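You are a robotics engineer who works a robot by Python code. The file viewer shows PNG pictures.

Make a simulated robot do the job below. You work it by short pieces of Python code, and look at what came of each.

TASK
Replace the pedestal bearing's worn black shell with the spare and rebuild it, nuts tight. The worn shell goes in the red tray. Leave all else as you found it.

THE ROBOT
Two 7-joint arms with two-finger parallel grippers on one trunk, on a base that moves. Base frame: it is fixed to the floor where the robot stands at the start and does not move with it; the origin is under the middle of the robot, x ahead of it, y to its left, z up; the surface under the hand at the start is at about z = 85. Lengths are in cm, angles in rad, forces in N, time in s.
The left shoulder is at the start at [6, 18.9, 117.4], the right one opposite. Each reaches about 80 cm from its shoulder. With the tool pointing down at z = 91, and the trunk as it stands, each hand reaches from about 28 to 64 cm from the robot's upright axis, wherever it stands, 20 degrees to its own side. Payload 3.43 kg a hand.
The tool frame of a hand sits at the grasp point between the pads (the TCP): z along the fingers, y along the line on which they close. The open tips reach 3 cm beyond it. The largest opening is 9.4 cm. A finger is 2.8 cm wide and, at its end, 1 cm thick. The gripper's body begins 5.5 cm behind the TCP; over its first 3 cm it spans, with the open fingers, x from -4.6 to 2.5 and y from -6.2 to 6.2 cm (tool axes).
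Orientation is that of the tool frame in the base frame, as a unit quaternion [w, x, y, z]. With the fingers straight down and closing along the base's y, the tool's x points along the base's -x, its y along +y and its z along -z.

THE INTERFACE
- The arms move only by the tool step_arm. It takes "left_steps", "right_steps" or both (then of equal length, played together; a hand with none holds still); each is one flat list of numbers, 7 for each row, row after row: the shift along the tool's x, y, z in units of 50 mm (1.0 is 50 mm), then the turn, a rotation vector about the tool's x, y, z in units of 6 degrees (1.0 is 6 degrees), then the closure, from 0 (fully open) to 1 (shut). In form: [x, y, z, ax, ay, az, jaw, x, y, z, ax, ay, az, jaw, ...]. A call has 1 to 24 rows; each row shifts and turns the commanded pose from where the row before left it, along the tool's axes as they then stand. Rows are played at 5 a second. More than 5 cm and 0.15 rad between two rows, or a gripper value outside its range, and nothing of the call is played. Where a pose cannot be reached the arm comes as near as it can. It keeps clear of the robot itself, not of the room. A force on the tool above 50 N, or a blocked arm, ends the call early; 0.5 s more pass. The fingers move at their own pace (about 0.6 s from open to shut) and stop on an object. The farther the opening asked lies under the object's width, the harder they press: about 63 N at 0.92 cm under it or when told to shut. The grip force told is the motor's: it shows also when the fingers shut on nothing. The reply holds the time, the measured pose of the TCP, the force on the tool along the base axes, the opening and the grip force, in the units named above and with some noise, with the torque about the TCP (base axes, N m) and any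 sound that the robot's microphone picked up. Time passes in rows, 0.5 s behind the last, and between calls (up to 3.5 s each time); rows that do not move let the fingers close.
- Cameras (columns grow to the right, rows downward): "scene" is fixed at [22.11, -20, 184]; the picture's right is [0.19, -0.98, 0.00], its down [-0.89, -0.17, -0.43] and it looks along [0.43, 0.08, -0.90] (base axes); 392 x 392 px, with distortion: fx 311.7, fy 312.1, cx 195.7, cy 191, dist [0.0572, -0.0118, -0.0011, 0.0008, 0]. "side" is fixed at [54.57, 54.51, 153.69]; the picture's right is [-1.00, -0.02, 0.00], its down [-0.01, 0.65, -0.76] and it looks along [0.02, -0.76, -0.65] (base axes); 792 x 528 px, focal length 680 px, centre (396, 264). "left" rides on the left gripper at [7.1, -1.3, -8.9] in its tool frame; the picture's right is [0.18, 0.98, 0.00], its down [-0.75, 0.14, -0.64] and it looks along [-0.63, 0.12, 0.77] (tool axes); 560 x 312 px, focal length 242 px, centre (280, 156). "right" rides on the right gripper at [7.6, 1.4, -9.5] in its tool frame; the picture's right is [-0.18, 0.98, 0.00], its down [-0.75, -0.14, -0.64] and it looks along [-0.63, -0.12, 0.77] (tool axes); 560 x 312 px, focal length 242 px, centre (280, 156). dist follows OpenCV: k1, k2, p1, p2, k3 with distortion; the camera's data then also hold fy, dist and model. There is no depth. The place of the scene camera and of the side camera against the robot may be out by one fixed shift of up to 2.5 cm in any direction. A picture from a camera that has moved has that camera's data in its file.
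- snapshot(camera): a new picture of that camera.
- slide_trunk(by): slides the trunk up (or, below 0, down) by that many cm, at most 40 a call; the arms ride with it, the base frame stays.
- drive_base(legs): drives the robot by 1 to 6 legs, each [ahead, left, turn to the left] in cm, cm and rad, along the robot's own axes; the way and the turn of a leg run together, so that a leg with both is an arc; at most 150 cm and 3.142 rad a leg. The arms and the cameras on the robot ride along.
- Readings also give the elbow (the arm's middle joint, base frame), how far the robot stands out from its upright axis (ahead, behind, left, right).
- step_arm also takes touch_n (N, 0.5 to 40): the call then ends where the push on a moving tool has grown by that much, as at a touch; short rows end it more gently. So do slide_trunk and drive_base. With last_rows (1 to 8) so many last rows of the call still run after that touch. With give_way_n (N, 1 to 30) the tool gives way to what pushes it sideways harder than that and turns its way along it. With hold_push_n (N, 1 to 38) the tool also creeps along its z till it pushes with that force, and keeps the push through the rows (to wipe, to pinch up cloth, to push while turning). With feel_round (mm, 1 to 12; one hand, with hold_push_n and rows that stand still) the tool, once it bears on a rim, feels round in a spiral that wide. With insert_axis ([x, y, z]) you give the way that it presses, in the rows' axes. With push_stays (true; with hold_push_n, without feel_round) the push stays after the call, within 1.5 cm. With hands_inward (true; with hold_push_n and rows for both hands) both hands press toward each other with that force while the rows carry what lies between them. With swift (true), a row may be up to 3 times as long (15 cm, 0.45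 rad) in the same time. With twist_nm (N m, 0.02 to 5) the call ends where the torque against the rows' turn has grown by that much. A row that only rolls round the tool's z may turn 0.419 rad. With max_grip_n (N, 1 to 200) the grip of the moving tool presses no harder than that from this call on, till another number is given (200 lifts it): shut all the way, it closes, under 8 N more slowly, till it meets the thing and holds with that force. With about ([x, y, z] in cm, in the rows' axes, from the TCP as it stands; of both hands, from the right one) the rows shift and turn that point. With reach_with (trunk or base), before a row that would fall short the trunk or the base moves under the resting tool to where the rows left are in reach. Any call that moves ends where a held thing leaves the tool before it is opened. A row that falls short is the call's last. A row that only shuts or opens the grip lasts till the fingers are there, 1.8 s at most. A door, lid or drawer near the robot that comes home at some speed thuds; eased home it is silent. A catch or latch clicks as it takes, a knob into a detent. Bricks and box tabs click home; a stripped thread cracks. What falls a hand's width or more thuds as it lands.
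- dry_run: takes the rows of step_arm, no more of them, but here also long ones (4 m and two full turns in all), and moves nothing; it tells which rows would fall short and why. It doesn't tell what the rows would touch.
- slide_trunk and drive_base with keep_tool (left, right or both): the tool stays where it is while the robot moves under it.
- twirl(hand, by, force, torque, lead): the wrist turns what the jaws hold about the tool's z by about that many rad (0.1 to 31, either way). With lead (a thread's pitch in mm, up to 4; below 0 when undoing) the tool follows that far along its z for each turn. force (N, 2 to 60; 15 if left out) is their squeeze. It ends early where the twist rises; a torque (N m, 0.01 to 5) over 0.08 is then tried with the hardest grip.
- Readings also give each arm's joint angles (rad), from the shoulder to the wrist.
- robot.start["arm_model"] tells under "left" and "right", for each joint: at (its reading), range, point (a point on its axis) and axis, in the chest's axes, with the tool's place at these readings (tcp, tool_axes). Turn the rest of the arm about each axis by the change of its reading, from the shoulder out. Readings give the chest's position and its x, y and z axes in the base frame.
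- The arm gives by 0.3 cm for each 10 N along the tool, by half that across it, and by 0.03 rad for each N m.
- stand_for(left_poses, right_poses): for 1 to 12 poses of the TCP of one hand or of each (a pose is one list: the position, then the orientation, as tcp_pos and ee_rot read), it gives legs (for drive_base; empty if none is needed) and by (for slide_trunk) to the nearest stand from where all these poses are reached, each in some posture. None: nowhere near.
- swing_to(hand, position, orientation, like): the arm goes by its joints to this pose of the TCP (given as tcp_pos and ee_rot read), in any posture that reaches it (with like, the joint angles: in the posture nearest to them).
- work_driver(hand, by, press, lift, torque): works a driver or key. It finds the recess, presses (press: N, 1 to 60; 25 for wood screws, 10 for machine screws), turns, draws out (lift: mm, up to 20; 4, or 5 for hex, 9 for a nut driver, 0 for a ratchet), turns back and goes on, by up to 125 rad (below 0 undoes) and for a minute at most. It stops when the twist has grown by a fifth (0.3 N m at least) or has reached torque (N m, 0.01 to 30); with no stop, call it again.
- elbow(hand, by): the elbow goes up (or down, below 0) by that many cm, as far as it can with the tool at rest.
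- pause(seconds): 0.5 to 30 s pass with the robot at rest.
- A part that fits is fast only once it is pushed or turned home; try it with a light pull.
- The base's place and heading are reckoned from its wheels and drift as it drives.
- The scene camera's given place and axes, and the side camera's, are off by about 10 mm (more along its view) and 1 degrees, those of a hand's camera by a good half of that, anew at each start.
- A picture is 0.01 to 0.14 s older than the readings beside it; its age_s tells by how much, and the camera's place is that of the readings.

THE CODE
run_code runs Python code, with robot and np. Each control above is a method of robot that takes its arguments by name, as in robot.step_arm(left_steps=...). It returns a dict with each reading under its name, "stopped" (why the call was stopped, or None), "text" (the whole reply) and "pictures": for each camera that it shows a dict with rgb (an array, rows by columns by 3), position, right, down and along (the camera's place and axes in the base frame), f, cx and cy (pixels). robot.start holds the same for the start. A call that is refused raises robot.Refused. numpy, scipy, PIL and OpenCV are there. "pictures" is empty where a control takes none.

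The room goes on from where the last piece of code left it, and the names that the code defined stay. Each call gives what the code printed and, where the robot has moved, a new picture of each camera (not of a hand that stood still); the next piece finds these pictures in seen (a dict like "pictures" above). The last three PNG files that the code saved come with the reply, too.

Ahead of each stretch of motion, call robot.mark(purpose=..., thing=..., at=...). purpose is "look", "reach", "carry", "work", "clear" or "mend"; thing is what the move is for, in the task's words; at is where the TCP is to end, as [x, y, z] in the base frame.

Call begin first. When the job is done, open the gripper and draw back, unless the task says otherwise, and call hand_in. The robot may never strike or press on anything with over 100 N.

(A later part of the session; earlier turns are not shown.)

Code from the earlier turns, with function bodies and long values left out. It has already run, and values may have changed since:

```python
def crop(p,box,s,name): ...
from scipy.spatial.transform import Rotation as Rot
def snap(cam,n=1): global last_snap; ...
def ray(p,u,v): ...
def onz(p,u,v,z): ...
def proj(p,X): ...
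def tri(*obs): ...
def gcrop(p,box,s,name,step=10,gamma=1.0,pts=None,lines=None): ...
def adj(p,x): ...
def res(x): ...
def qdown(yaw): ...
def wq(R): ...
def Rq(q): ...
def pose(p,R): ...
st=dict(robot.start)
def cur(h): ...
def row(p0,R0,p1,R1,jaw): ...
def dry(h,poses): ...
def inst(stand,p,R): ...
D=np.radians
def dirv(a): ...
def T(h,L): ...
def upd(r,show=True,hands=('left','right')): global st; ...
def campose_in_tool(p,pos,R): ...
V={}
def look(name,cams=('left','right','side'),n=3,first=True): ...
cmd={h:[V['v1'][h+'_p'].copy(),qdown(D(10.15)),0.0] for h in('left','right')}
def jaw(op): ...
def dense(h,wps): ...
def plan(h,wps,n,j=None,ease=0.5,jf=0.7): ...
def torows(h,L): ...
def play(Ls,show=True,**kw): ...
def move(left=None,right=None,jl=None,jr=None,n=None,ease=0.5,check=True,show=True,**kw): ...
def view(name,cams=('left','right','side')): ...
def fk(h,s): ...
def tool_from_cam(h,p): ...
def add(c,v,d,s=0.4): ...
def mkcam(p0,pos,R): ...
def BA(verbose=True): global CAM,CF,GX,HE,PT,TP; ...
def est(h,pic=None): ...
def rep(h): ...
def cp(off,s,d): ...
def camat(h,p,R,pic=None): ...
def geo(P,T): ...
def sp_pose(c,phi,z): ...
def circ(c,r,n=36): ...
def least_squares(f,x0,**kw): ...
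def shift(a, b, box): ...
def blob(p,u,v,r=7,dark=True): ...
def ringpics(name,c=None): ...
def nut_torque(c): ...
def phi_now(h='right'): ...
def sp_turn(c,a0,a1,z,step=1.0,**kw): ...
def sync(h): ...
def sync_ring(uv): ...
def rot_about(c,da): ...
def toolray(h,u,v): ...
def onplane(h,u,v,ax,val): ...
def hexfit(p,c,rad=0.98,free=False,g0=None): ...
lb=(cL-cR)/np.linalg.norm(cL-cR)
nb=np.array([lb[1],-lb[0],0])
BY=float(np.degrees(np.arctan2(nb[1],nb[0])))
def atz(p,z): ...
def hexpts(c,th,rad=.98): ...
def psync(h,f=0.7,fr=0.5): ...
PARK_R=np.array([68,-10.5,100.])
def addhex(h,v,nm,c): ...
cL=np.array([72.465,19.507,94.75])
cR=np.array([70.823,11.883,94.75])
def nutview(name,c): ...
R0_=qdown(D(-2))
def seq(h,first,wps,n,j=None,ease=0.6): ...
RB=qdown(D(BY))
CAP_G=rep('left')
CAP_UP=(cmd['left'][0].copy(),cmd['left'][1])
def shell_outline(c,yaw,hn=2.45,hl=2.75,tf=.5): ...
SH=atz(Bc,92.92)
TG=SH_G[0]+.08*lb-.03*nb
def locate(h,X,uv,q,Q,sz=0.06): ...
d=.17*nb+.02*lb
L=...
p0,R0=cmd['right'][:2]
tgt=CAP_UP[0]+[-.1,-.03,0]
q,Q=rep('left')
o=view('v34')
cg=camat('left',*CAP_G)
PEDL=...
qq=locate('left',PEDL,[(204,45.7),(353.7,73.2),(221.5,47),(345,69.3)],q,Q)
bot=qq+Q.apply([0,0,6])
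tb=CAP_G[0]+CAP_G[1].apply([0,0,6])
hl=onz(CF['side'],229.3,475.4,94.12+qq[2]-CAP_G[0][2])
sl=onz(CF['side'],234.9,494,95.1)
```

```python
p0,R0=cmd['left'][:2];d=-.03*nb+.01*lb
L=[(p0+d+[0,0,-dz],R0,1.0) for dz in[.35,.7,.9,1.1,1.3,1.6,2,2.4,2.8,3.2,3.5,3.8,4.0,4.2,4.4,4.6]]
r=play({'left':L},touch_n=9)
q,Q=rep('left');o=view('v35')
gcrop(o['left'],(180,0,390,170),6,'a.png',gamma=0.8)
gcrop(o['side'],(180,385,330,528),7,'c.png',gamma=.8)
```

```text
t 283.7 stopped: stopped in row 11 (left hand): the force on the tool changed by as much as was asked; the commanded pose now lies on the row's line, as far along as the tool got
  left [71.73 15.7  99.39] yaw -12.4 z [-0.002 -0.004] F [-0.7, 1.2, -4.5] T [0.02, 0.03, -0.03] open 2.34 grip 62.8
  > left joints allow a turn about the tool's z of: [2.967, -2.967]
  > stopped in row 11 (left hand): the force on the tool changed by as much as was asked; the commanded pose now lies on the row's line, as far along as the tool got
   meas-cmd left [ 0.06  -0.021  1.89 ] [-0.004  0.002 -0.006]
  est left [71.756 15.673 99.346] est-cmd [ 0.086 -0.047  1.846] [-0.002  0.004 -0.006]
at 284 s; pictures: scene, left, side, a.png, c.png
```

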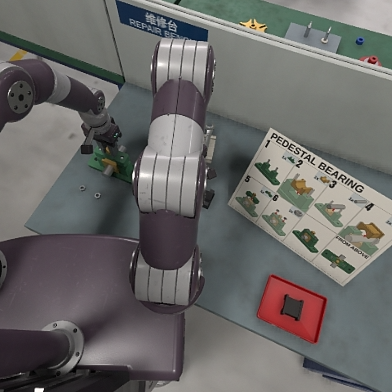

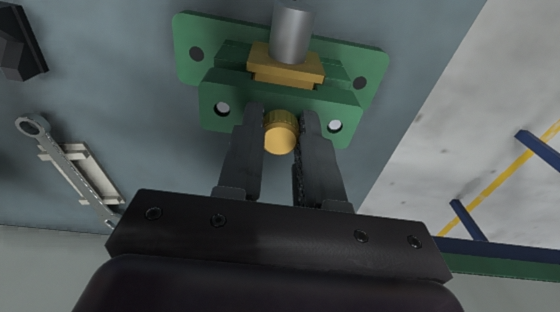

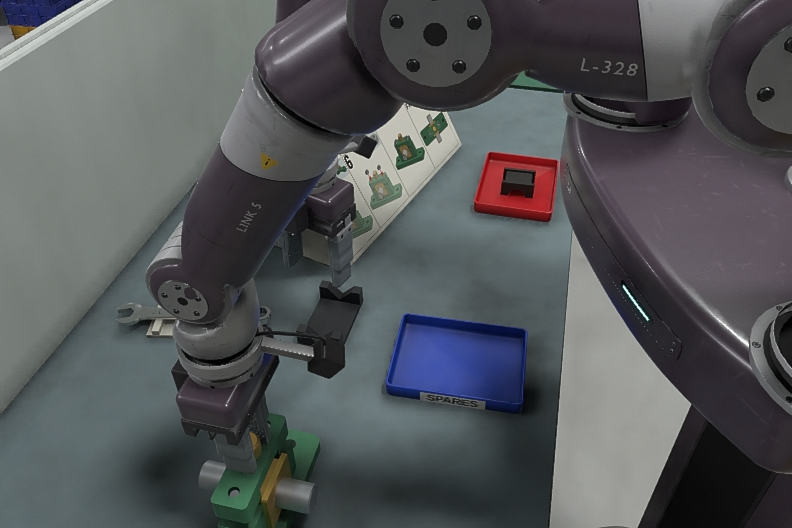

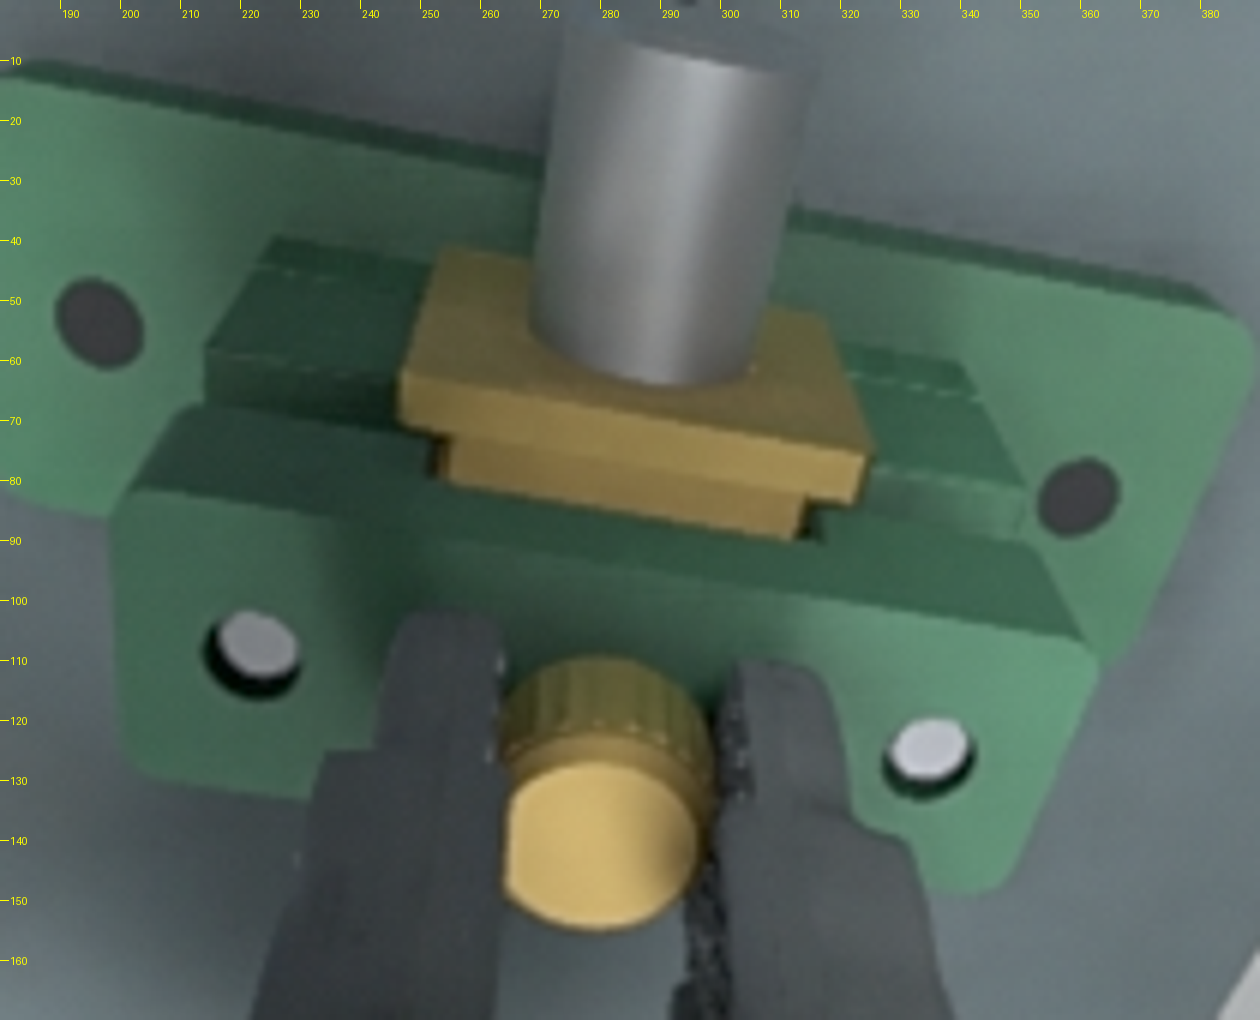

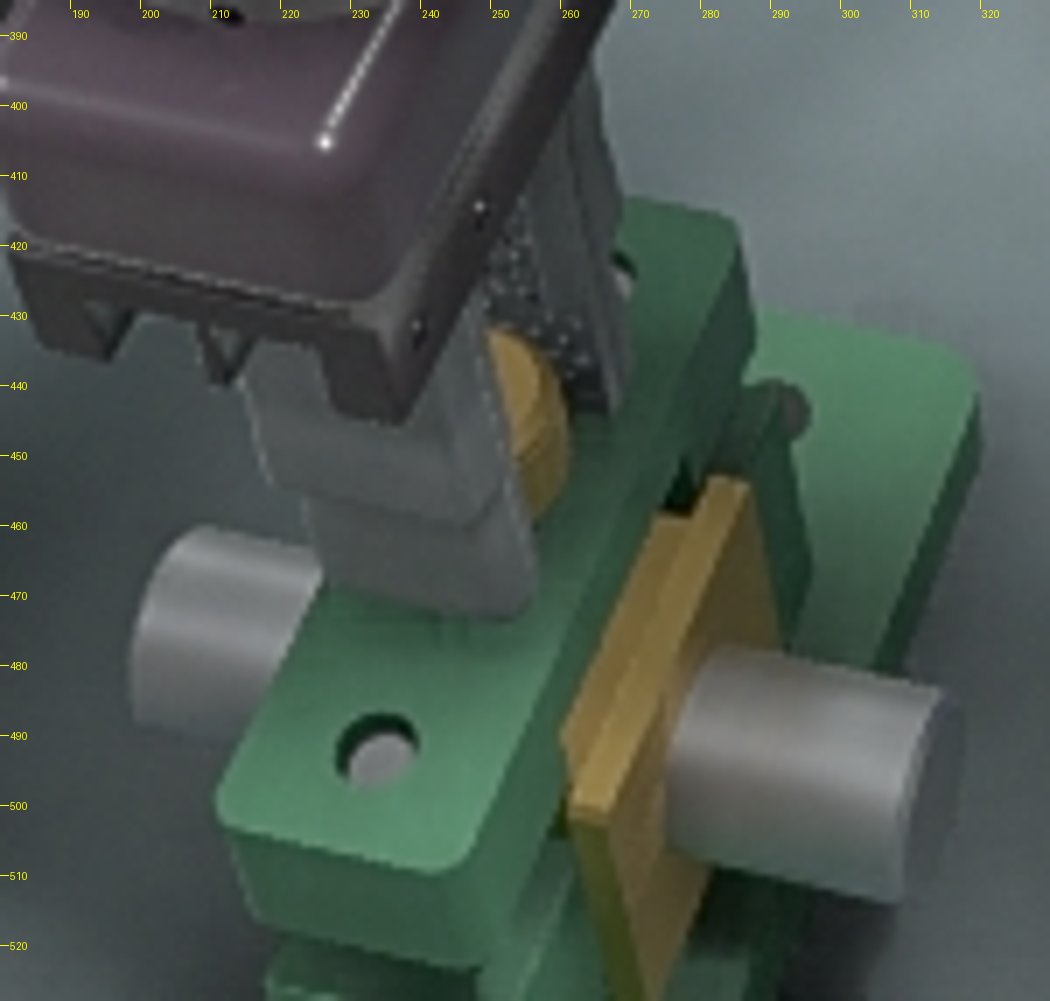

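```python
def bright(p,u,v,r=8):
    g=np.asarray(p['rgb'])[:,:,0].astype(float);x0,y0=int(u-r),int(v-r);a=g[y0:y0+2*r+1,x0:x0+2*r+1]
    w=np.clip((a/np.percentile(a,90)-.55)/.25,0,1);Y,X=np.mgrid[:a.shape[0],:a.shape[1]]
    return x0+.5+(w*X).sum()/w.sum(),y0+.5+(w*Y).sum()/w.sum()
H=[onplane('left',*uv,2,3.78) for uv in[(221.9,109.5),(334.7,127)]];print('holes',H)
uvs=[bright(o['left'],223.2,107.5),bright(o['left'],335,124.7)];print(uvs)
for z in(4.15,4.25,4.35):print('studs now',z,[onplane('left',*uv,2,z)-h for uv,h in zip(uvs,H)])
print('studs at grip',[onplane('left',*uv,2,2.8)-h for uv,h in zip([(218.5,118.2),(337.8,136.8)],H)])
qq=locate('left',PEDL,[(180+99/6,324/6),(180+1078/6,498/6),(180+203/6,346/6),(180+1026/6,487/6)],q,Q)
for dz in(3.8,6):
    bot=qq+Q.apply([0,0,dz]);tb=CAP_G[0]+CAP_G[1].apply([0,0,dz]);print(qq,'offset n,l',(bot-tb)@nb,(bot-tb)@lb)
hl=onz(CF['side'],180+377/7,385+750/7,94.12+qq[2]-CAP_G[0][2]);print((hl-sl)@nb,(hl-sl)@lb)
gcrop(o['side'],(205,470,285,528),14,'c.png',gamma=.6)
```

```text
holes [array([-0.001, -3.866,  3.78 ]), array([0.023, 3.844, 3.78 ])]
[(np.float64(223.1504626060139), np.float64(107.18943716268312)), (np.float64(335.0350649284096), np.float64(124.52112095030184))]
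studs now 4.15 [array([-0.03 ,  0.014,  0.37 ]), array([-0.018,  0.095,  0.37 ])]
studs now 4.25 [array([-0.089, -0.003,  0.47 ]), array([-0.077,  0.132,  0.47 ])]
studs now 4.35 [array([-0.148, -0.02 ,  0.57 ]), array([-0.135,  0.169,  0.57 ])]
studs at grip [array([-0.073, -0.025, -0.98 ]), array([-0.117,  0.082, -0.98 ])]
   res [ 0.1 -0.5 -0.1 -0.2 -0.2  0.9  0.2 -0.3  0.1]
[71.744 15.661 99.359] offset n,l 0.07678201102145653 -0.01115270895788366
[71.744 15.661 99.359] offset n,l 0.07021530137369957 -0.006478027228516548
-0.020474841555096896 0.09533289915315311
at 284 s; pictures: c.png
```

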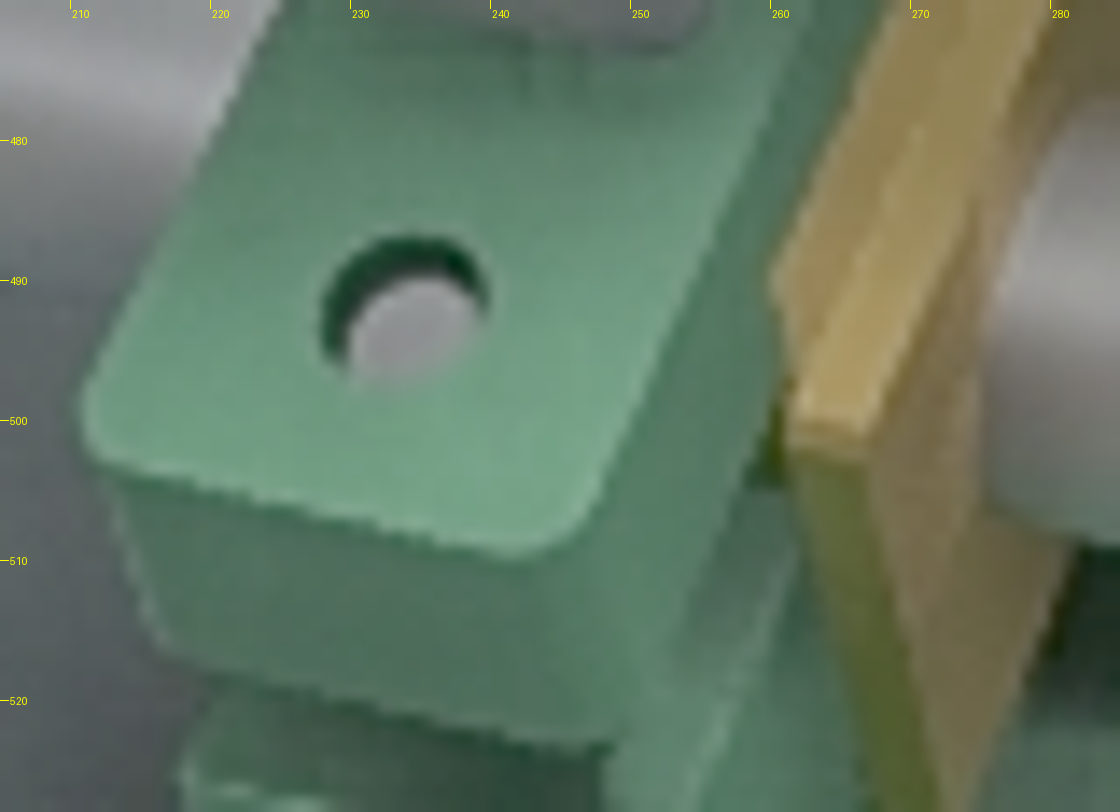

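```python
cmd['left'][0]=qq.copy();p0,R0=cmd['left'][:2];d=-.14*nb
L=[(p0+d*f+[0,0,-dz],R0,1.0) for f,dz in[(.7,0),(1,.03),(1,.15),(1,.35),(1,.6),(1,.85),(1,1.1),(1,1.3),(1,1.5),(1,1.7),(1,1.9)]]
r=play({'left':L},touch_n=10)
q,Q=rep('left');o=view('v36')
gcrop(o['left'],(180,0,390,170),6,'a.png',gamma=0.8)
gcrop(o['side'],(180,385,330,528),7,'c.png',gamma=.8)
```

```text
t 285.3 stopped: stopped in row 5 (left hand): the force on the tool changed by as much as was asked; the commanded pose now lies on the row's line, as far along as the tool got
  left [71.66 15.54 99.19] yaw -12.4 z [-0.004  0.   ] F [1.2, 2.9, -6.9] T [0.15, -0.02, 0.04] open 2.34 grip 62.9
  > left joints allow a turn about the tool's z of: [2.967, -2.967]
  > stopped in row 5 (left hand): the force on the tool changed by as much as was asked; the commanded pose now lies on the row's line, as far along as the tool got
   meas-cmd left [ 0.053 -0.15   1.731] [ 0.     0.004 -0.006]
  est left [71.67  15.608 99.249] est-cmd [ 0.063 -0.081  1.79 ] [ 0.002  0.004 -0.006]
at 285 s; pictures: scene, side, a.png, c.png
```

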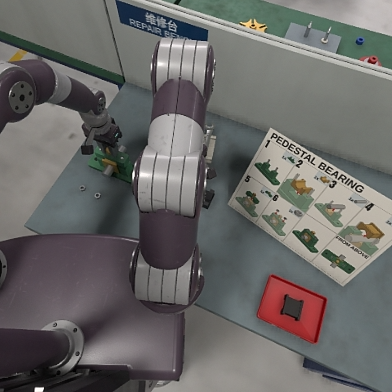

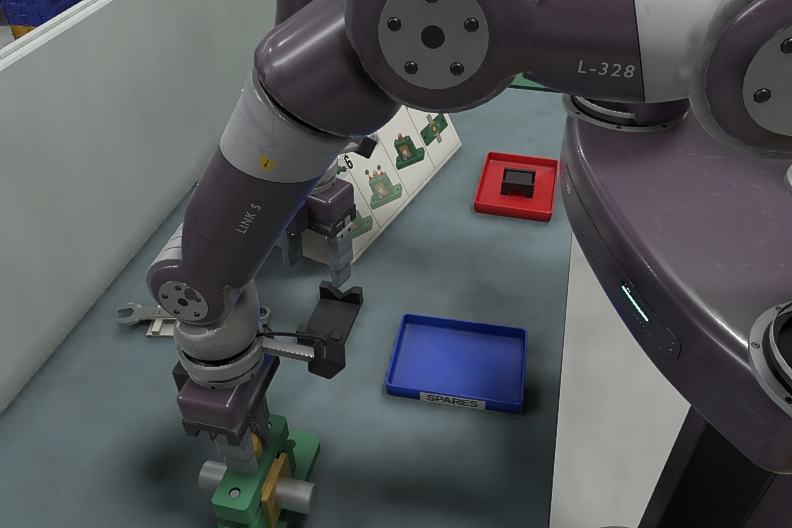

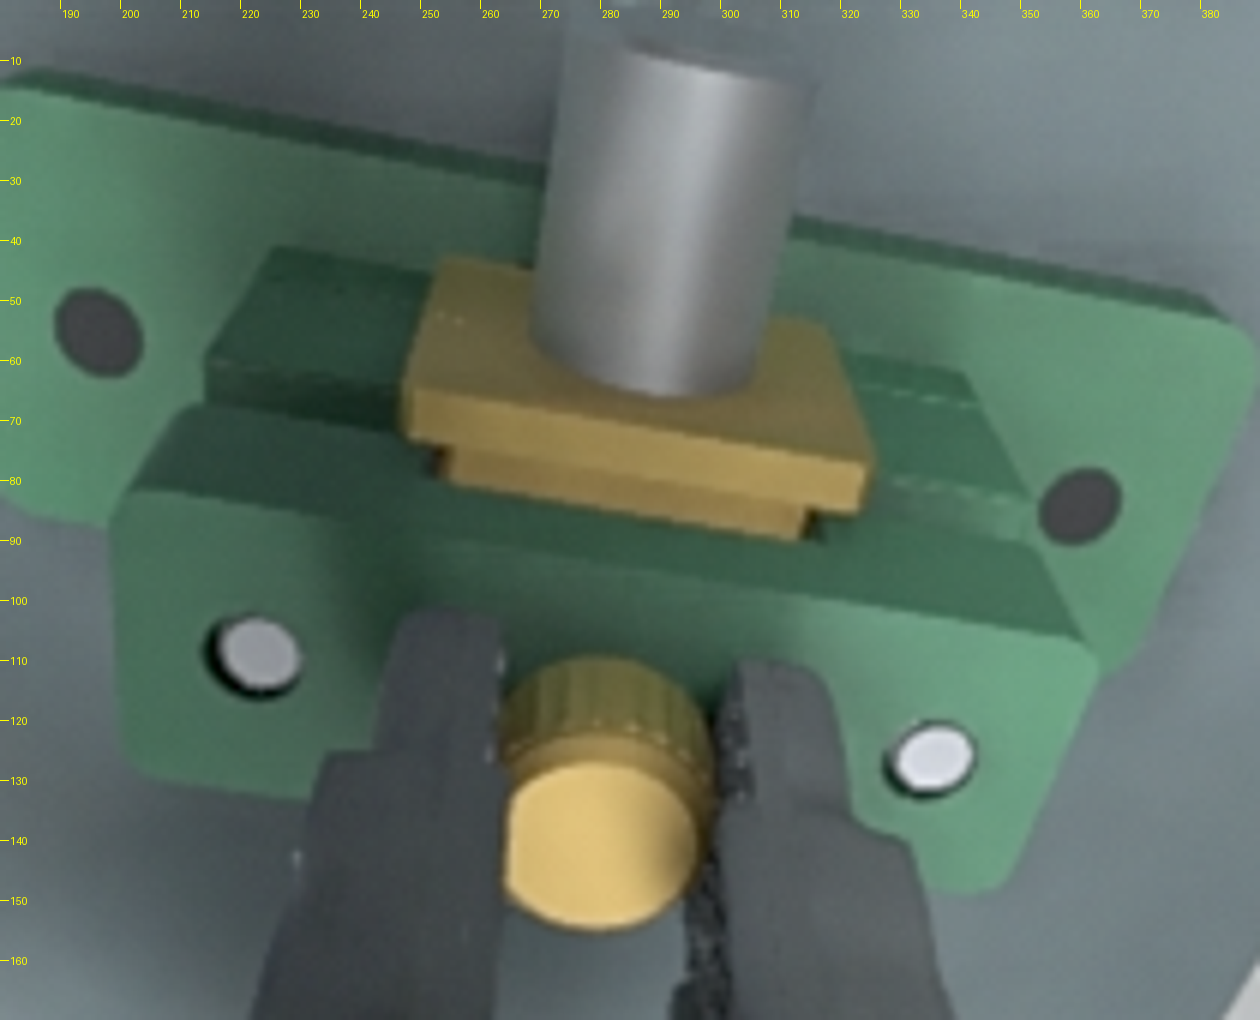

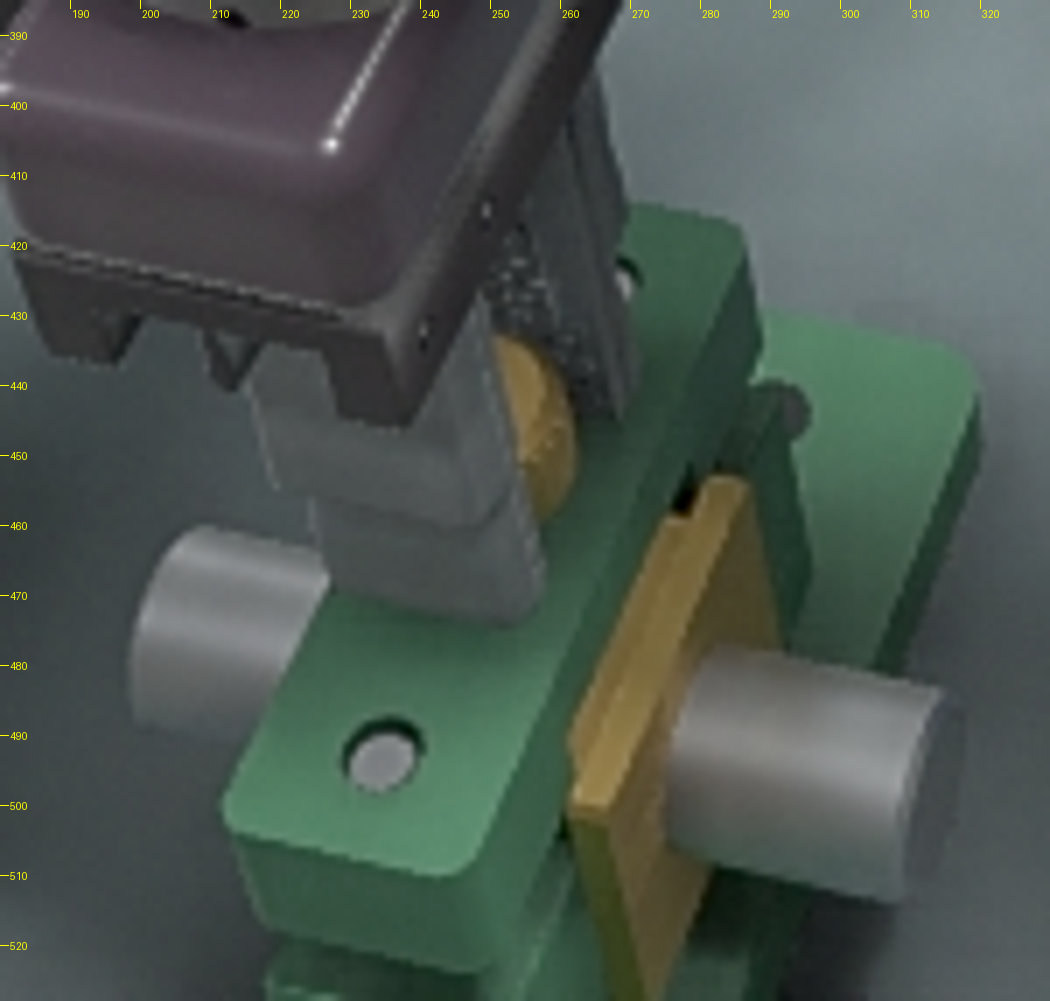

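```python
cmd['left'][0]=q.copy();p0,R0=cmd['left'][:2];d=.14*lb+.01*nb
L=[(p0+d*f+[0,0,-dz],R0,1.0) for f,dz in[(.7,0),(1,.03),(1,.15),(1,.3),(1,.5),(1,.75),(1,1.0),(1,1.2),(1,1.4),(1,1.6),(1,1.8)]]
r=play({'left':L},touch_n=12)
q,Q=rep('left');o=view('v37')
gcrop(o['left'],(180,0,390,170),6,'a.png',gamma=0.8)
gcrop(o['side'],(180,385,330,528),7,'c.png',gamma=.8)
```

```text
t 287.8 stopped: None
  left [71.77 15.77 97.94] yaw -12.4 z [-0.    -0.004] F [1.9, 0.1, 4.6] T [0.01, 0.02, 0.0] open 2.34 grip 63.2
  > left joints allow a turn about the tool's z of: [2.967, -2.967]
   meas-cmd left [0.061 0.027 0.491] [-0.004  0.    -0.006]
  est left [71.704 15.692 97.972] est-cmd [-0.004 -0.052  0.523] [-0.003  0.001 -0.006]
at 288 s; pictures: scene, left, side, a.png, c.png
```

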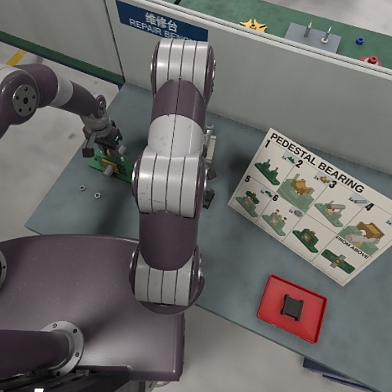

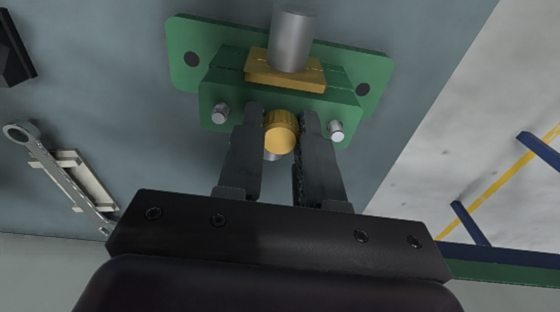

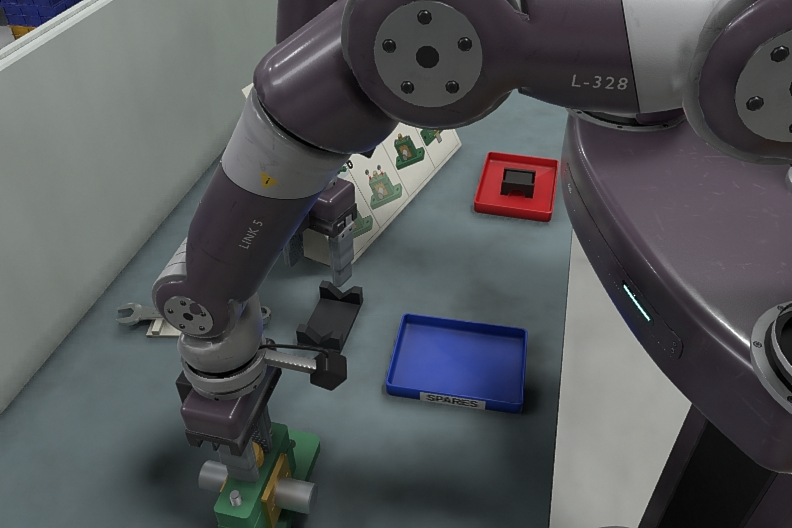

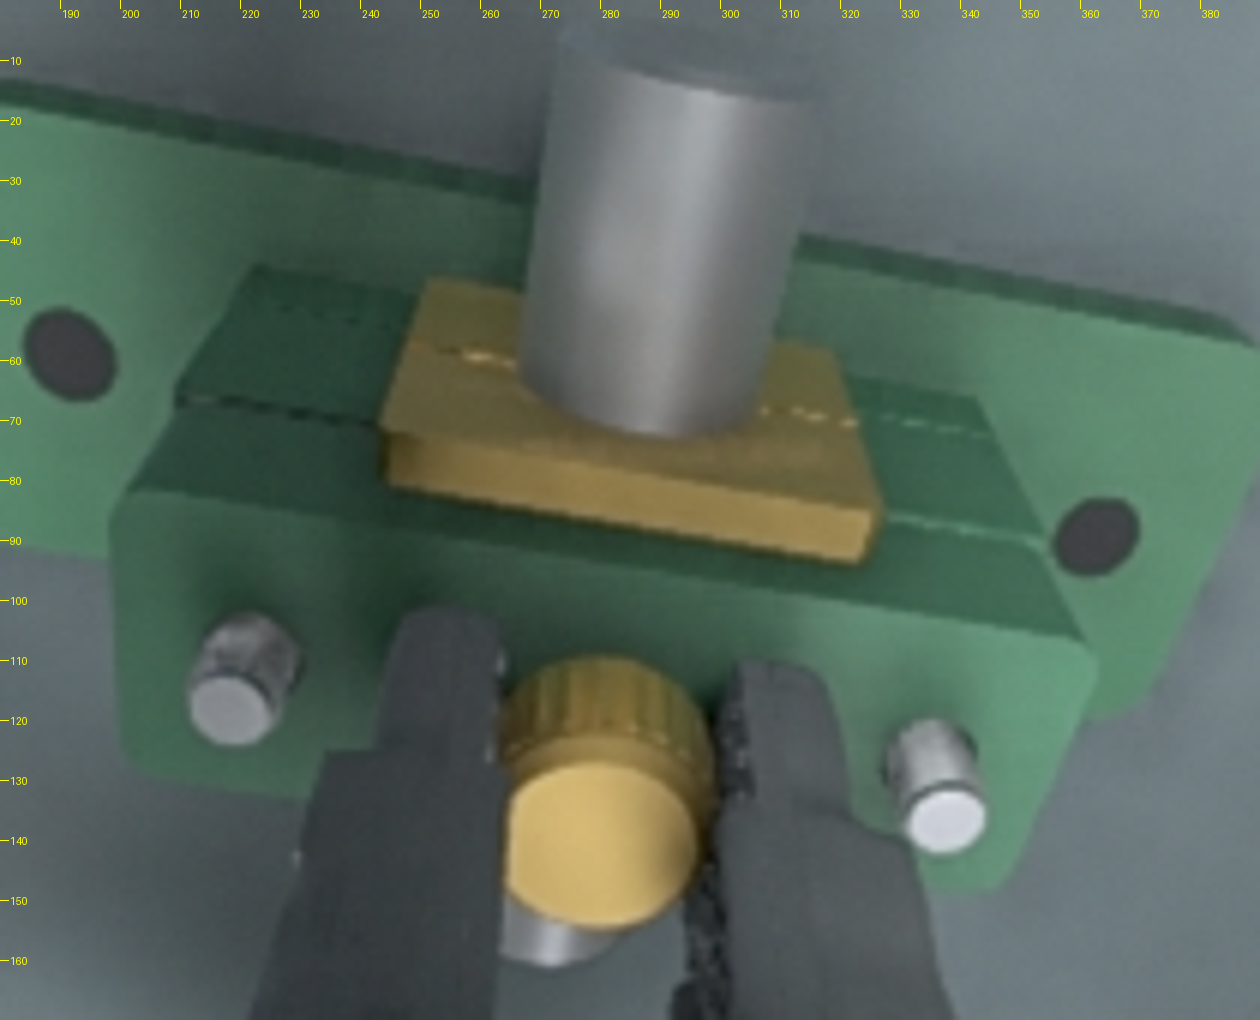

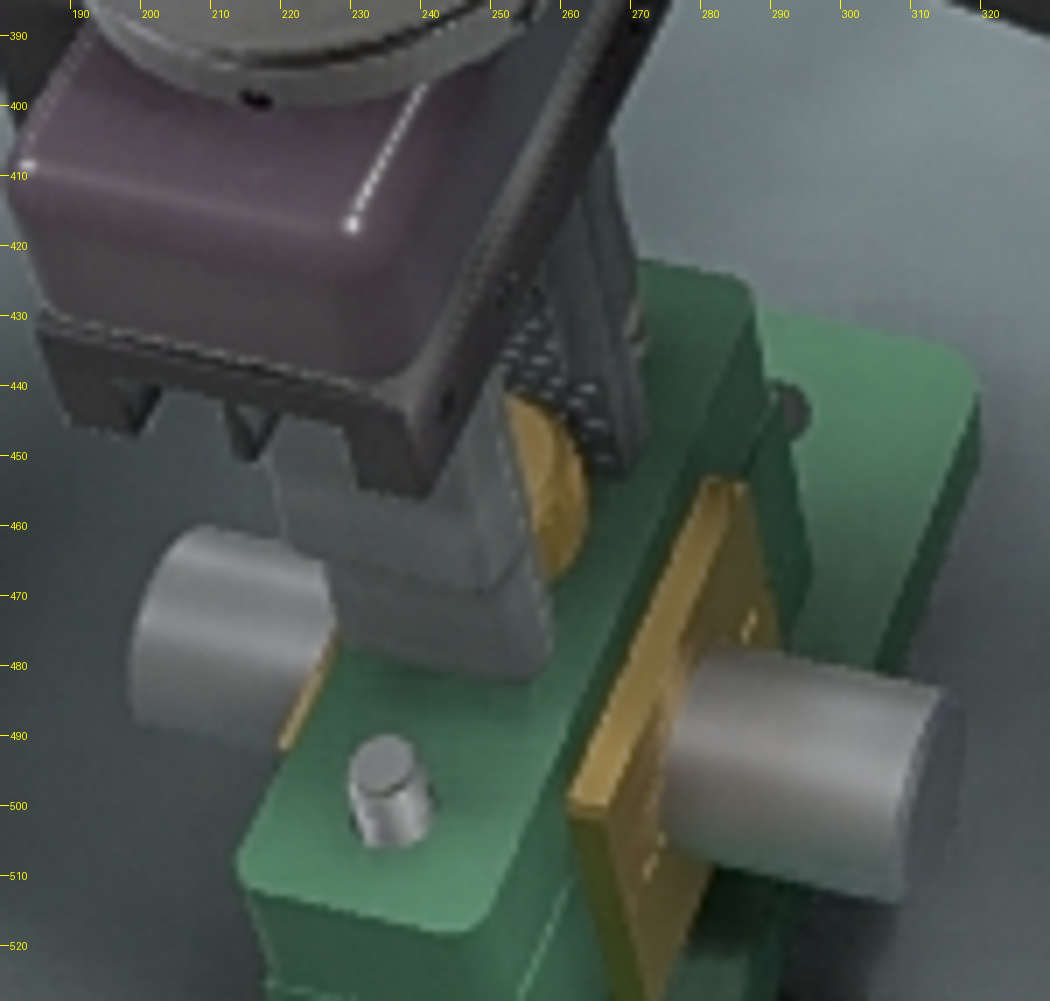

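```python
p0,R0=cmd['left'][:2]
robot.mark(purpose='clear',thing='bearing cap',at=atz(p0,101).tolist())
r=play({'left':[(p0+[0,0,.4],R0,1.0),(p0+[0,0,.4],R0,jaw(3.5))]},show=False)
cmd['left'][0]=cmd['left'][0]+[0,-.03,.1]
NR_=np.array([60.57,19.07,85.8]);NL_=np.array([62.1,25.01,85.8])
robot.mark(purpose='reach',thing='right nut',at=atz(NR_,88.15).tolist())
r=move(left=[(atz(p0,100.8),RB),([65,17.8,100],qdown(D(-7))),(atz(NR_,93.5),R0_),(atz(NR_,89.6),R0_)],jl=jaw(2.9),n=13,ease=0.7)
upd(robot.pause(seconds=0.5),False)
o,cam,f=nutview('v38',NR_);print(hexfit(cam,NL_,free=True))
```

```text
t 291.7 stopped: None
  left [60.42 19.23 89.69] yaw -2.5 z [-0.002 -0.006] F [-0.1, -0.3, -0.6] T [0.01, -0.01, 0.0] open 2.93 grip 0.0
  > left joints allow a turn about the tool's z of: [2.967, -5.76]
   meas-cmd left [-0.15  0.16  0.09] [-0.006  0.002 -0.009]
  est left [60.494 19.188 89.68 ] est-cmd [-0.076  0.118  0.08 ] [-0.005  0.002 -0.009]
(np.float64(-2.3), array([60.415, 19.035, 85.8  ]), np.float64(86.3)) in tool [ 0.065 -0.135  3.881]
(np.float64(-1.2), array([61.973, 24.783, 85.8  ]), np.float64(55.2))
at 292 s; pictures: scene, left, side, a.png, c.png
```

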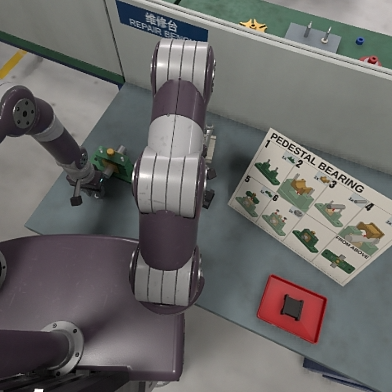

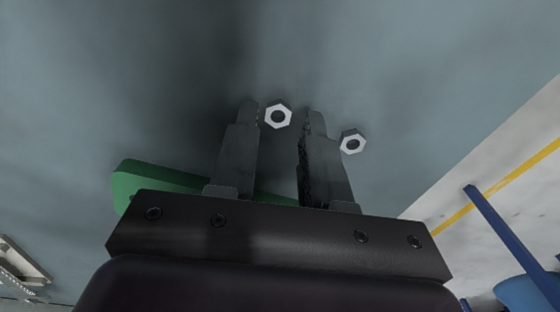

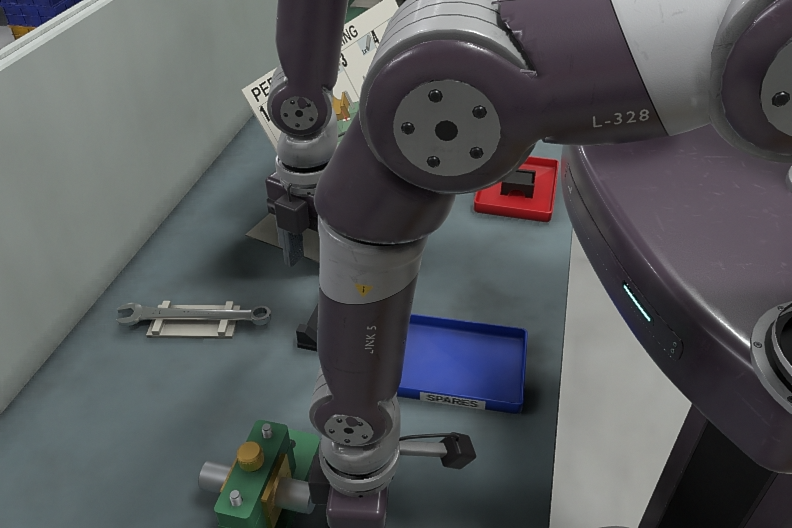

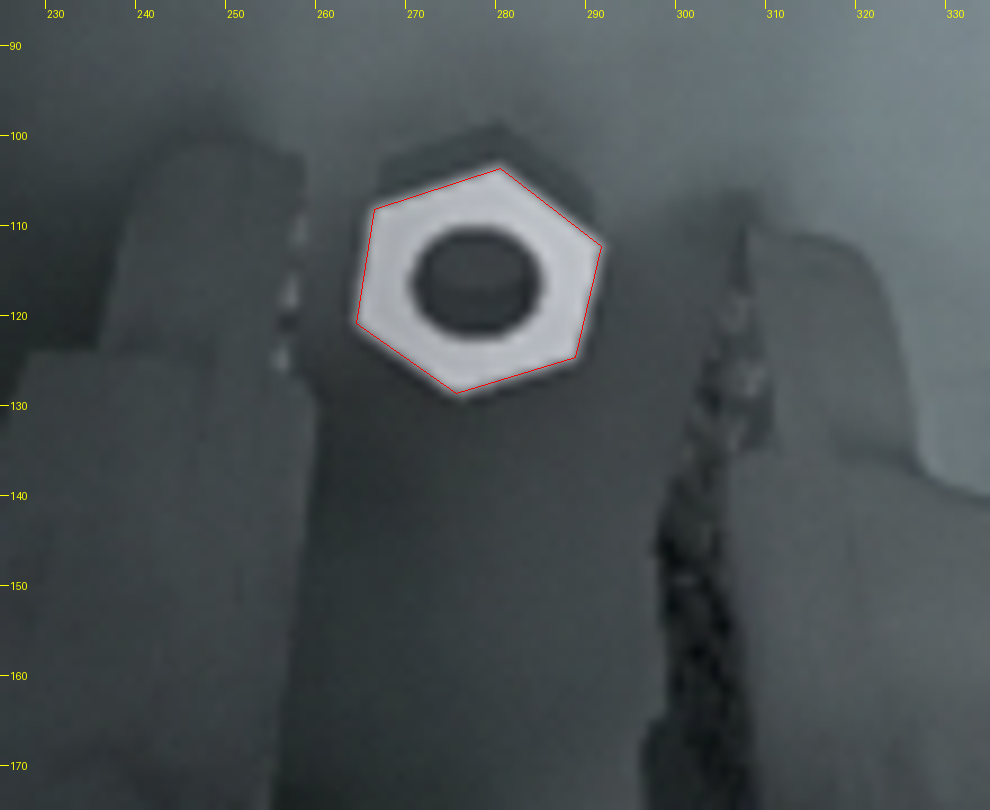

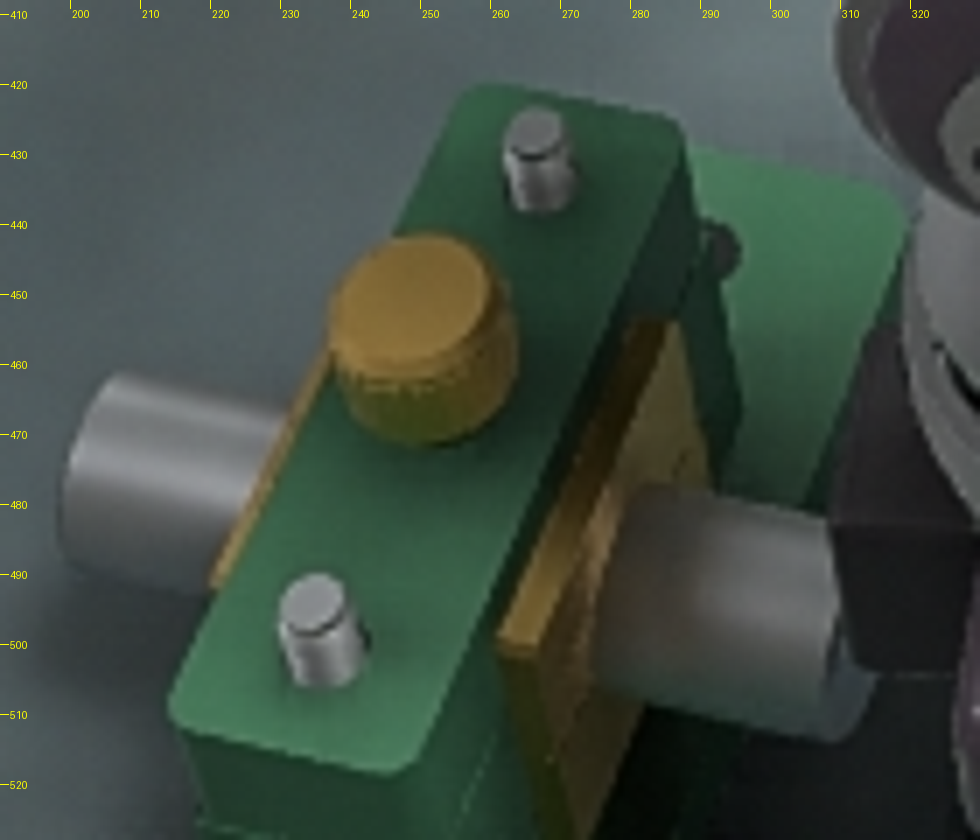

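```python
cmd['left'][0]=est('left')[0];cmd['left'][1]=Rot.from_rotvec([-.002,.001,-.007])*cmd['left'][1]
G=atz(f[1],88.15)+[.04,0.02,0];Rn=qdown(D(-2.3))
r=move(left=[(G,Rn)],n=3,ease=0.5,show=False)
r=play({'left':[(G,Rn,1.0)]},max_grip_n=20)
o,cam,f=nutview('v39',NR_+[-.15,0,0]);gcrop(o['left'],(225,85,335,175),9,'b.png',gamma=0.8)
assert 1.5<st['left_opening']<1.8
robot.mark(purpose='carry',thing='right nut onto its stud',at=atz(cR,97.9).tolist())
r=move(left=[(atz(G,92),Rn),([65.5,15.5,100.5],Rn),(atz(cR,101)+[-.4,.3,0],Rn),(atz(cR,99.6),Rn)],n=12,ease=0.7)
upd(robot.pause(seconds=0.5),False)
q,Q=rep('left');o=view('v40');cam=camat('left',q,Q,o['left'])
gcrop(o['left'],(215,35,395,170),7,'a.png',gamma=0.8,lines=[proj(cam,circ(c_,r_)) for c_,r_ in((atz(cL,95.1),.41),(atz(cR,95.1),.41))])
gcrop(o['side'],(220,385,310,475),11,'c.png',gamma=.8)
```

```text
t 294.3 stopped: None
  left [60.43 18.94 88.16] yaw -2.3 z [-0.    -0.004] F [-0.4, -0.6, 0.4] T [0.02, 0.01, 0.02] open 1.66 grip 15.5
  > left joints allow a turn about the tool's z of: [5.934, -5.76]
   meas-cmd left [-0.025 -0.115  0.01 ] [-0.004  0.     0.   ]
  est left [60.444 18.925 88.172] est-cmd [-0.01  -0.131  0.022] [-0.003  0.     0.001]
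(np.float64(-4.3), array([60.398, 18.926, 85.8  ]), np.float64(59.8)) in tool [0.046 0.007 2.372]
t 297.1 stopped: None
  left [70.76 12.01 99.43] yaw -2.3 z [-0.002 -0.002] F [0.8, 0.2, -0.3] T [-0.05, -0.02, -0.01] open 1.65 grip 18.4
  > left joints allow a turn about the tool's z of: [3.142, -2.793]
   meas-cmd left [-0.063  0.127 -0.17 ] [-0.002  0.002  0.   ]
  est left [70.748 11.978 99.504] est-cmd [-0.075  0.095 -0.096] [-0.004  0.002  0.002]
at 298 s; pictures: scene, left, side, b.png, a.png, c.png
```

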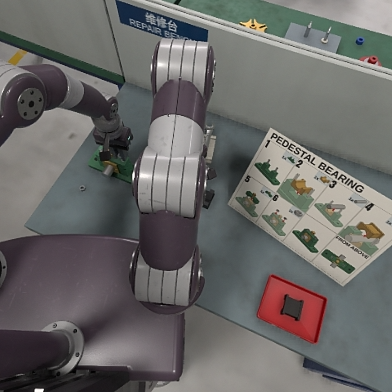

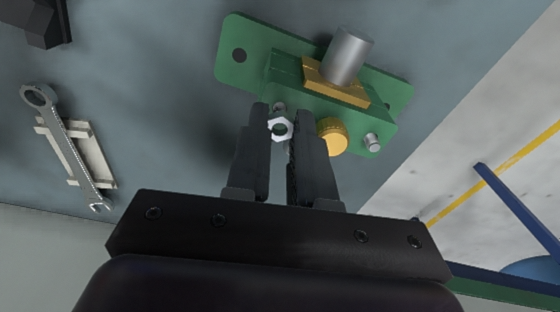

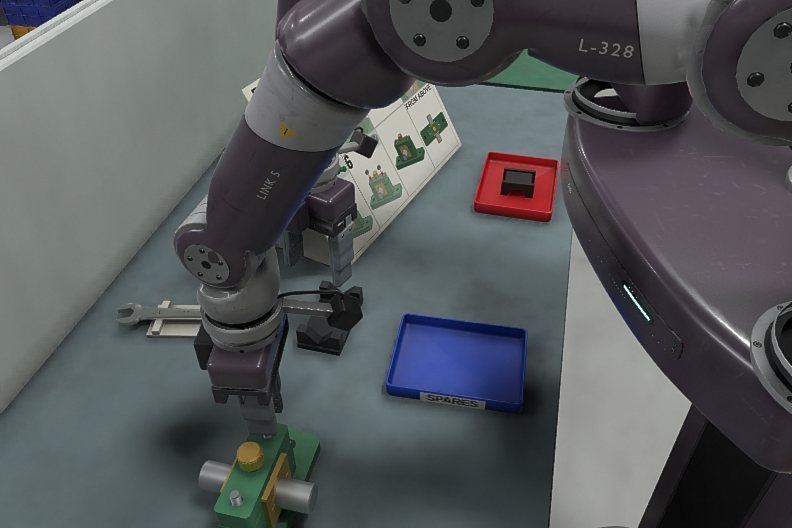

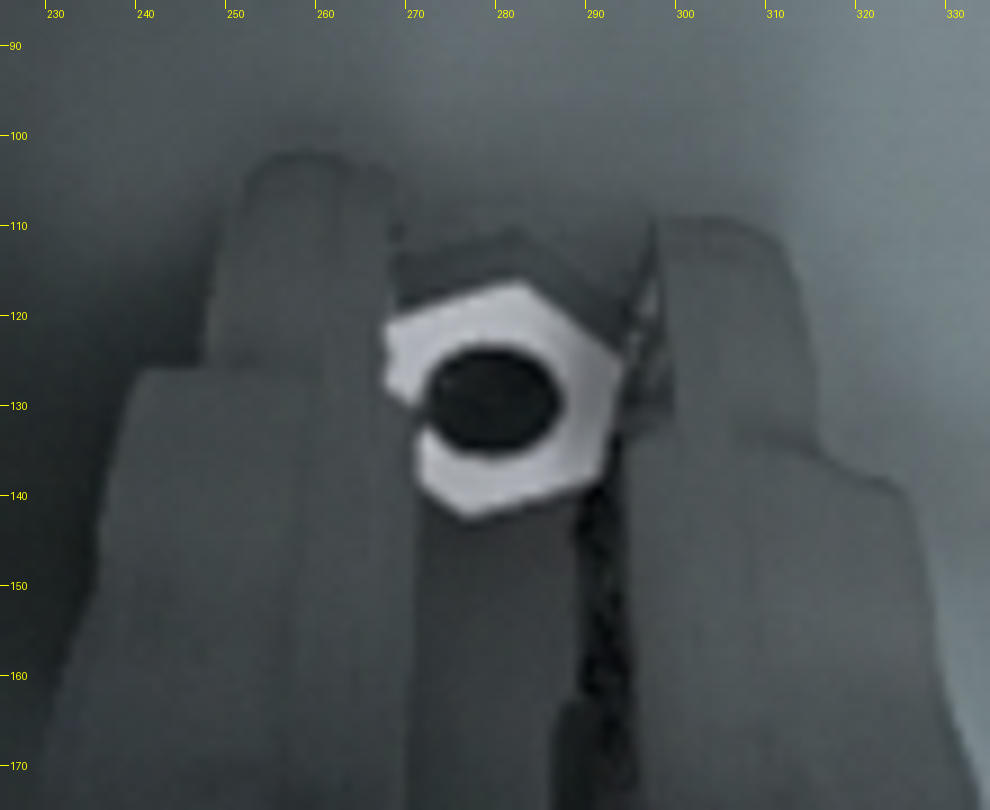

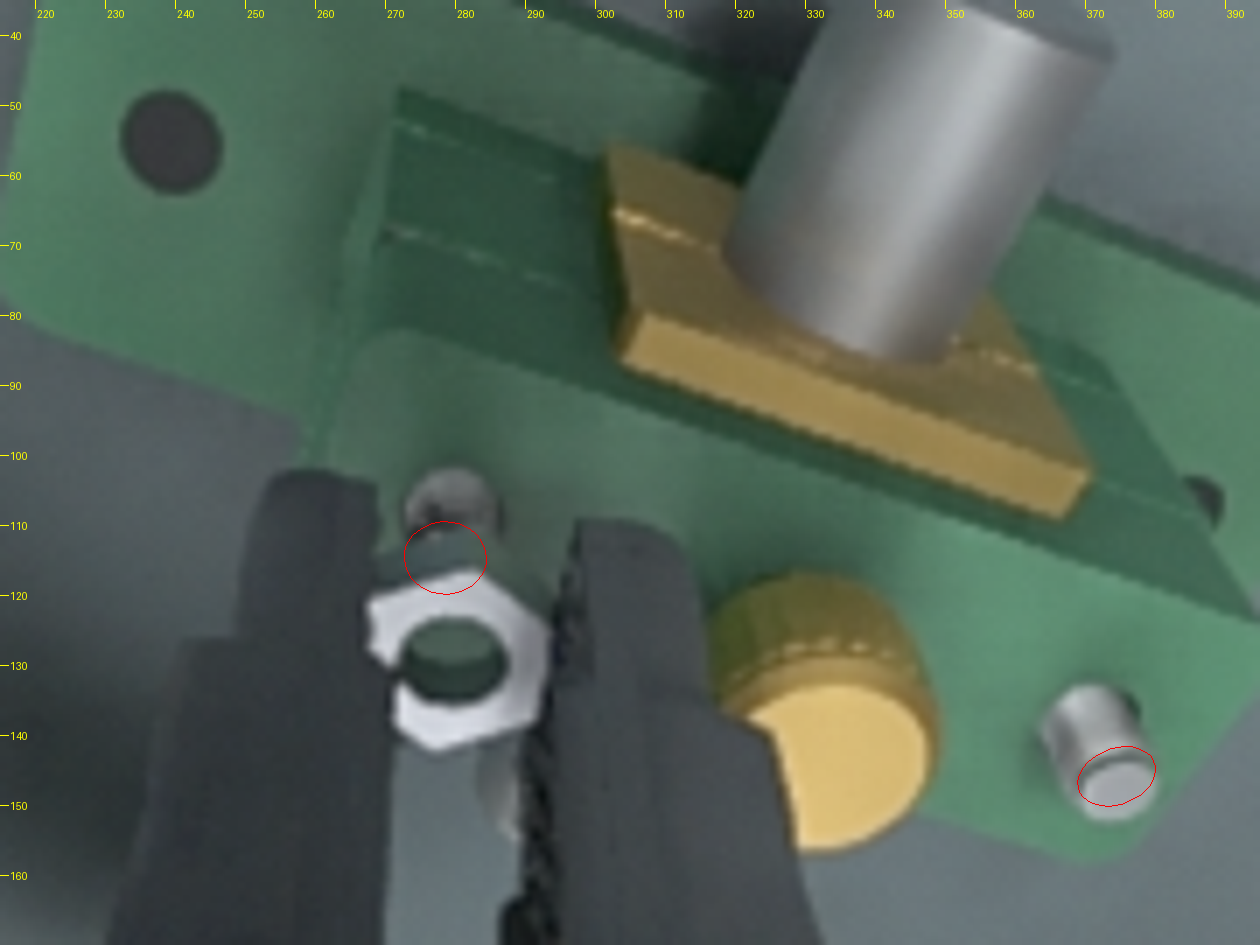

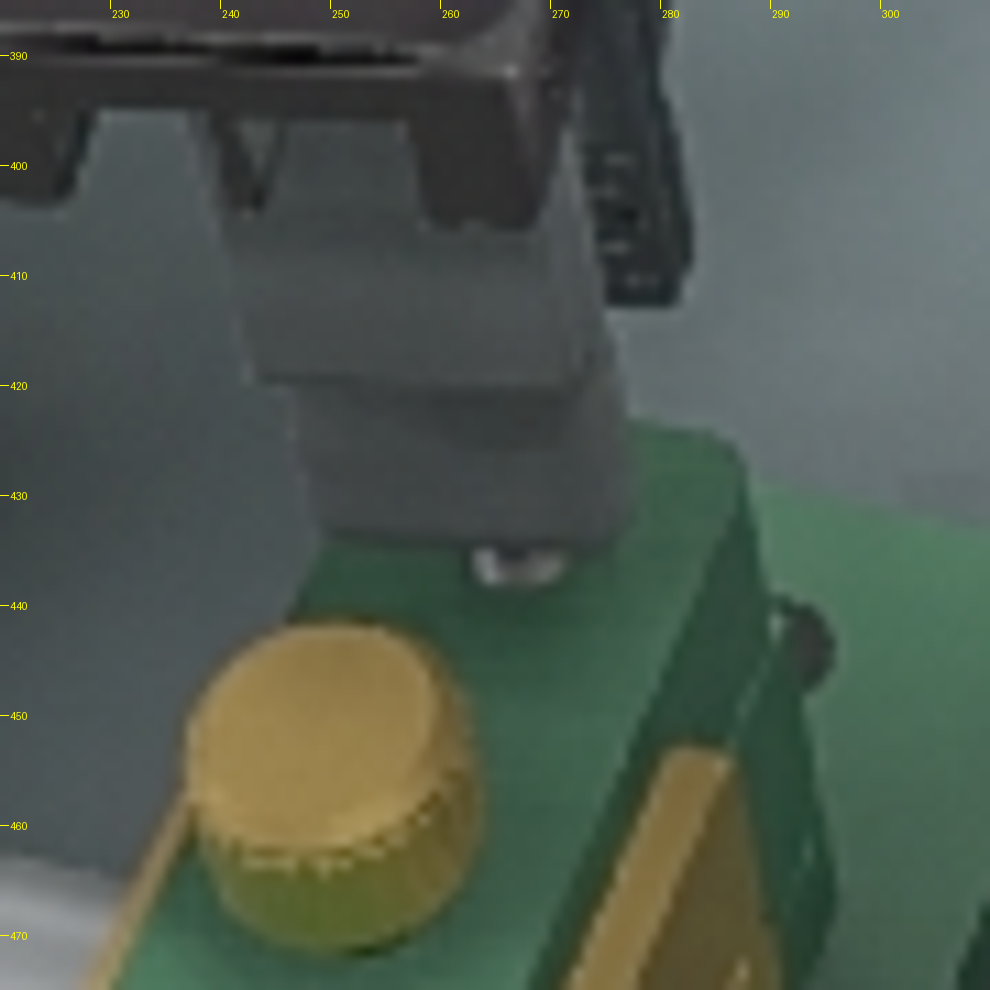

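```python
nut_t=onplane('left',279.7,129.3,2,2.4);print('nut in tool',nut_t)
sb=onz(cam,279.9,101.6,94.0)+.49*dirv(8);print('stud base',sb,'studL top',onz(cam,374.9,147.5,95.15),'holeR',onz(cam,215+172/7,35+142/7,86.46),PT['holeR'])
print('nut world',q+Q.apply(nut_t+[0,0,.8]))
```

```text
nut in tool [ 0.061 -0.012  2.4  ]
stud base [70.86  11.968 94.   ] studL top [72.566 19.564 95.15 ] holeR [70.054  7.967 86.46 ] [69.94   7.865 86.456]
nut world [70.681 11.957 96.304]
at 298 s; pictures: none, as the robot has not moved
```

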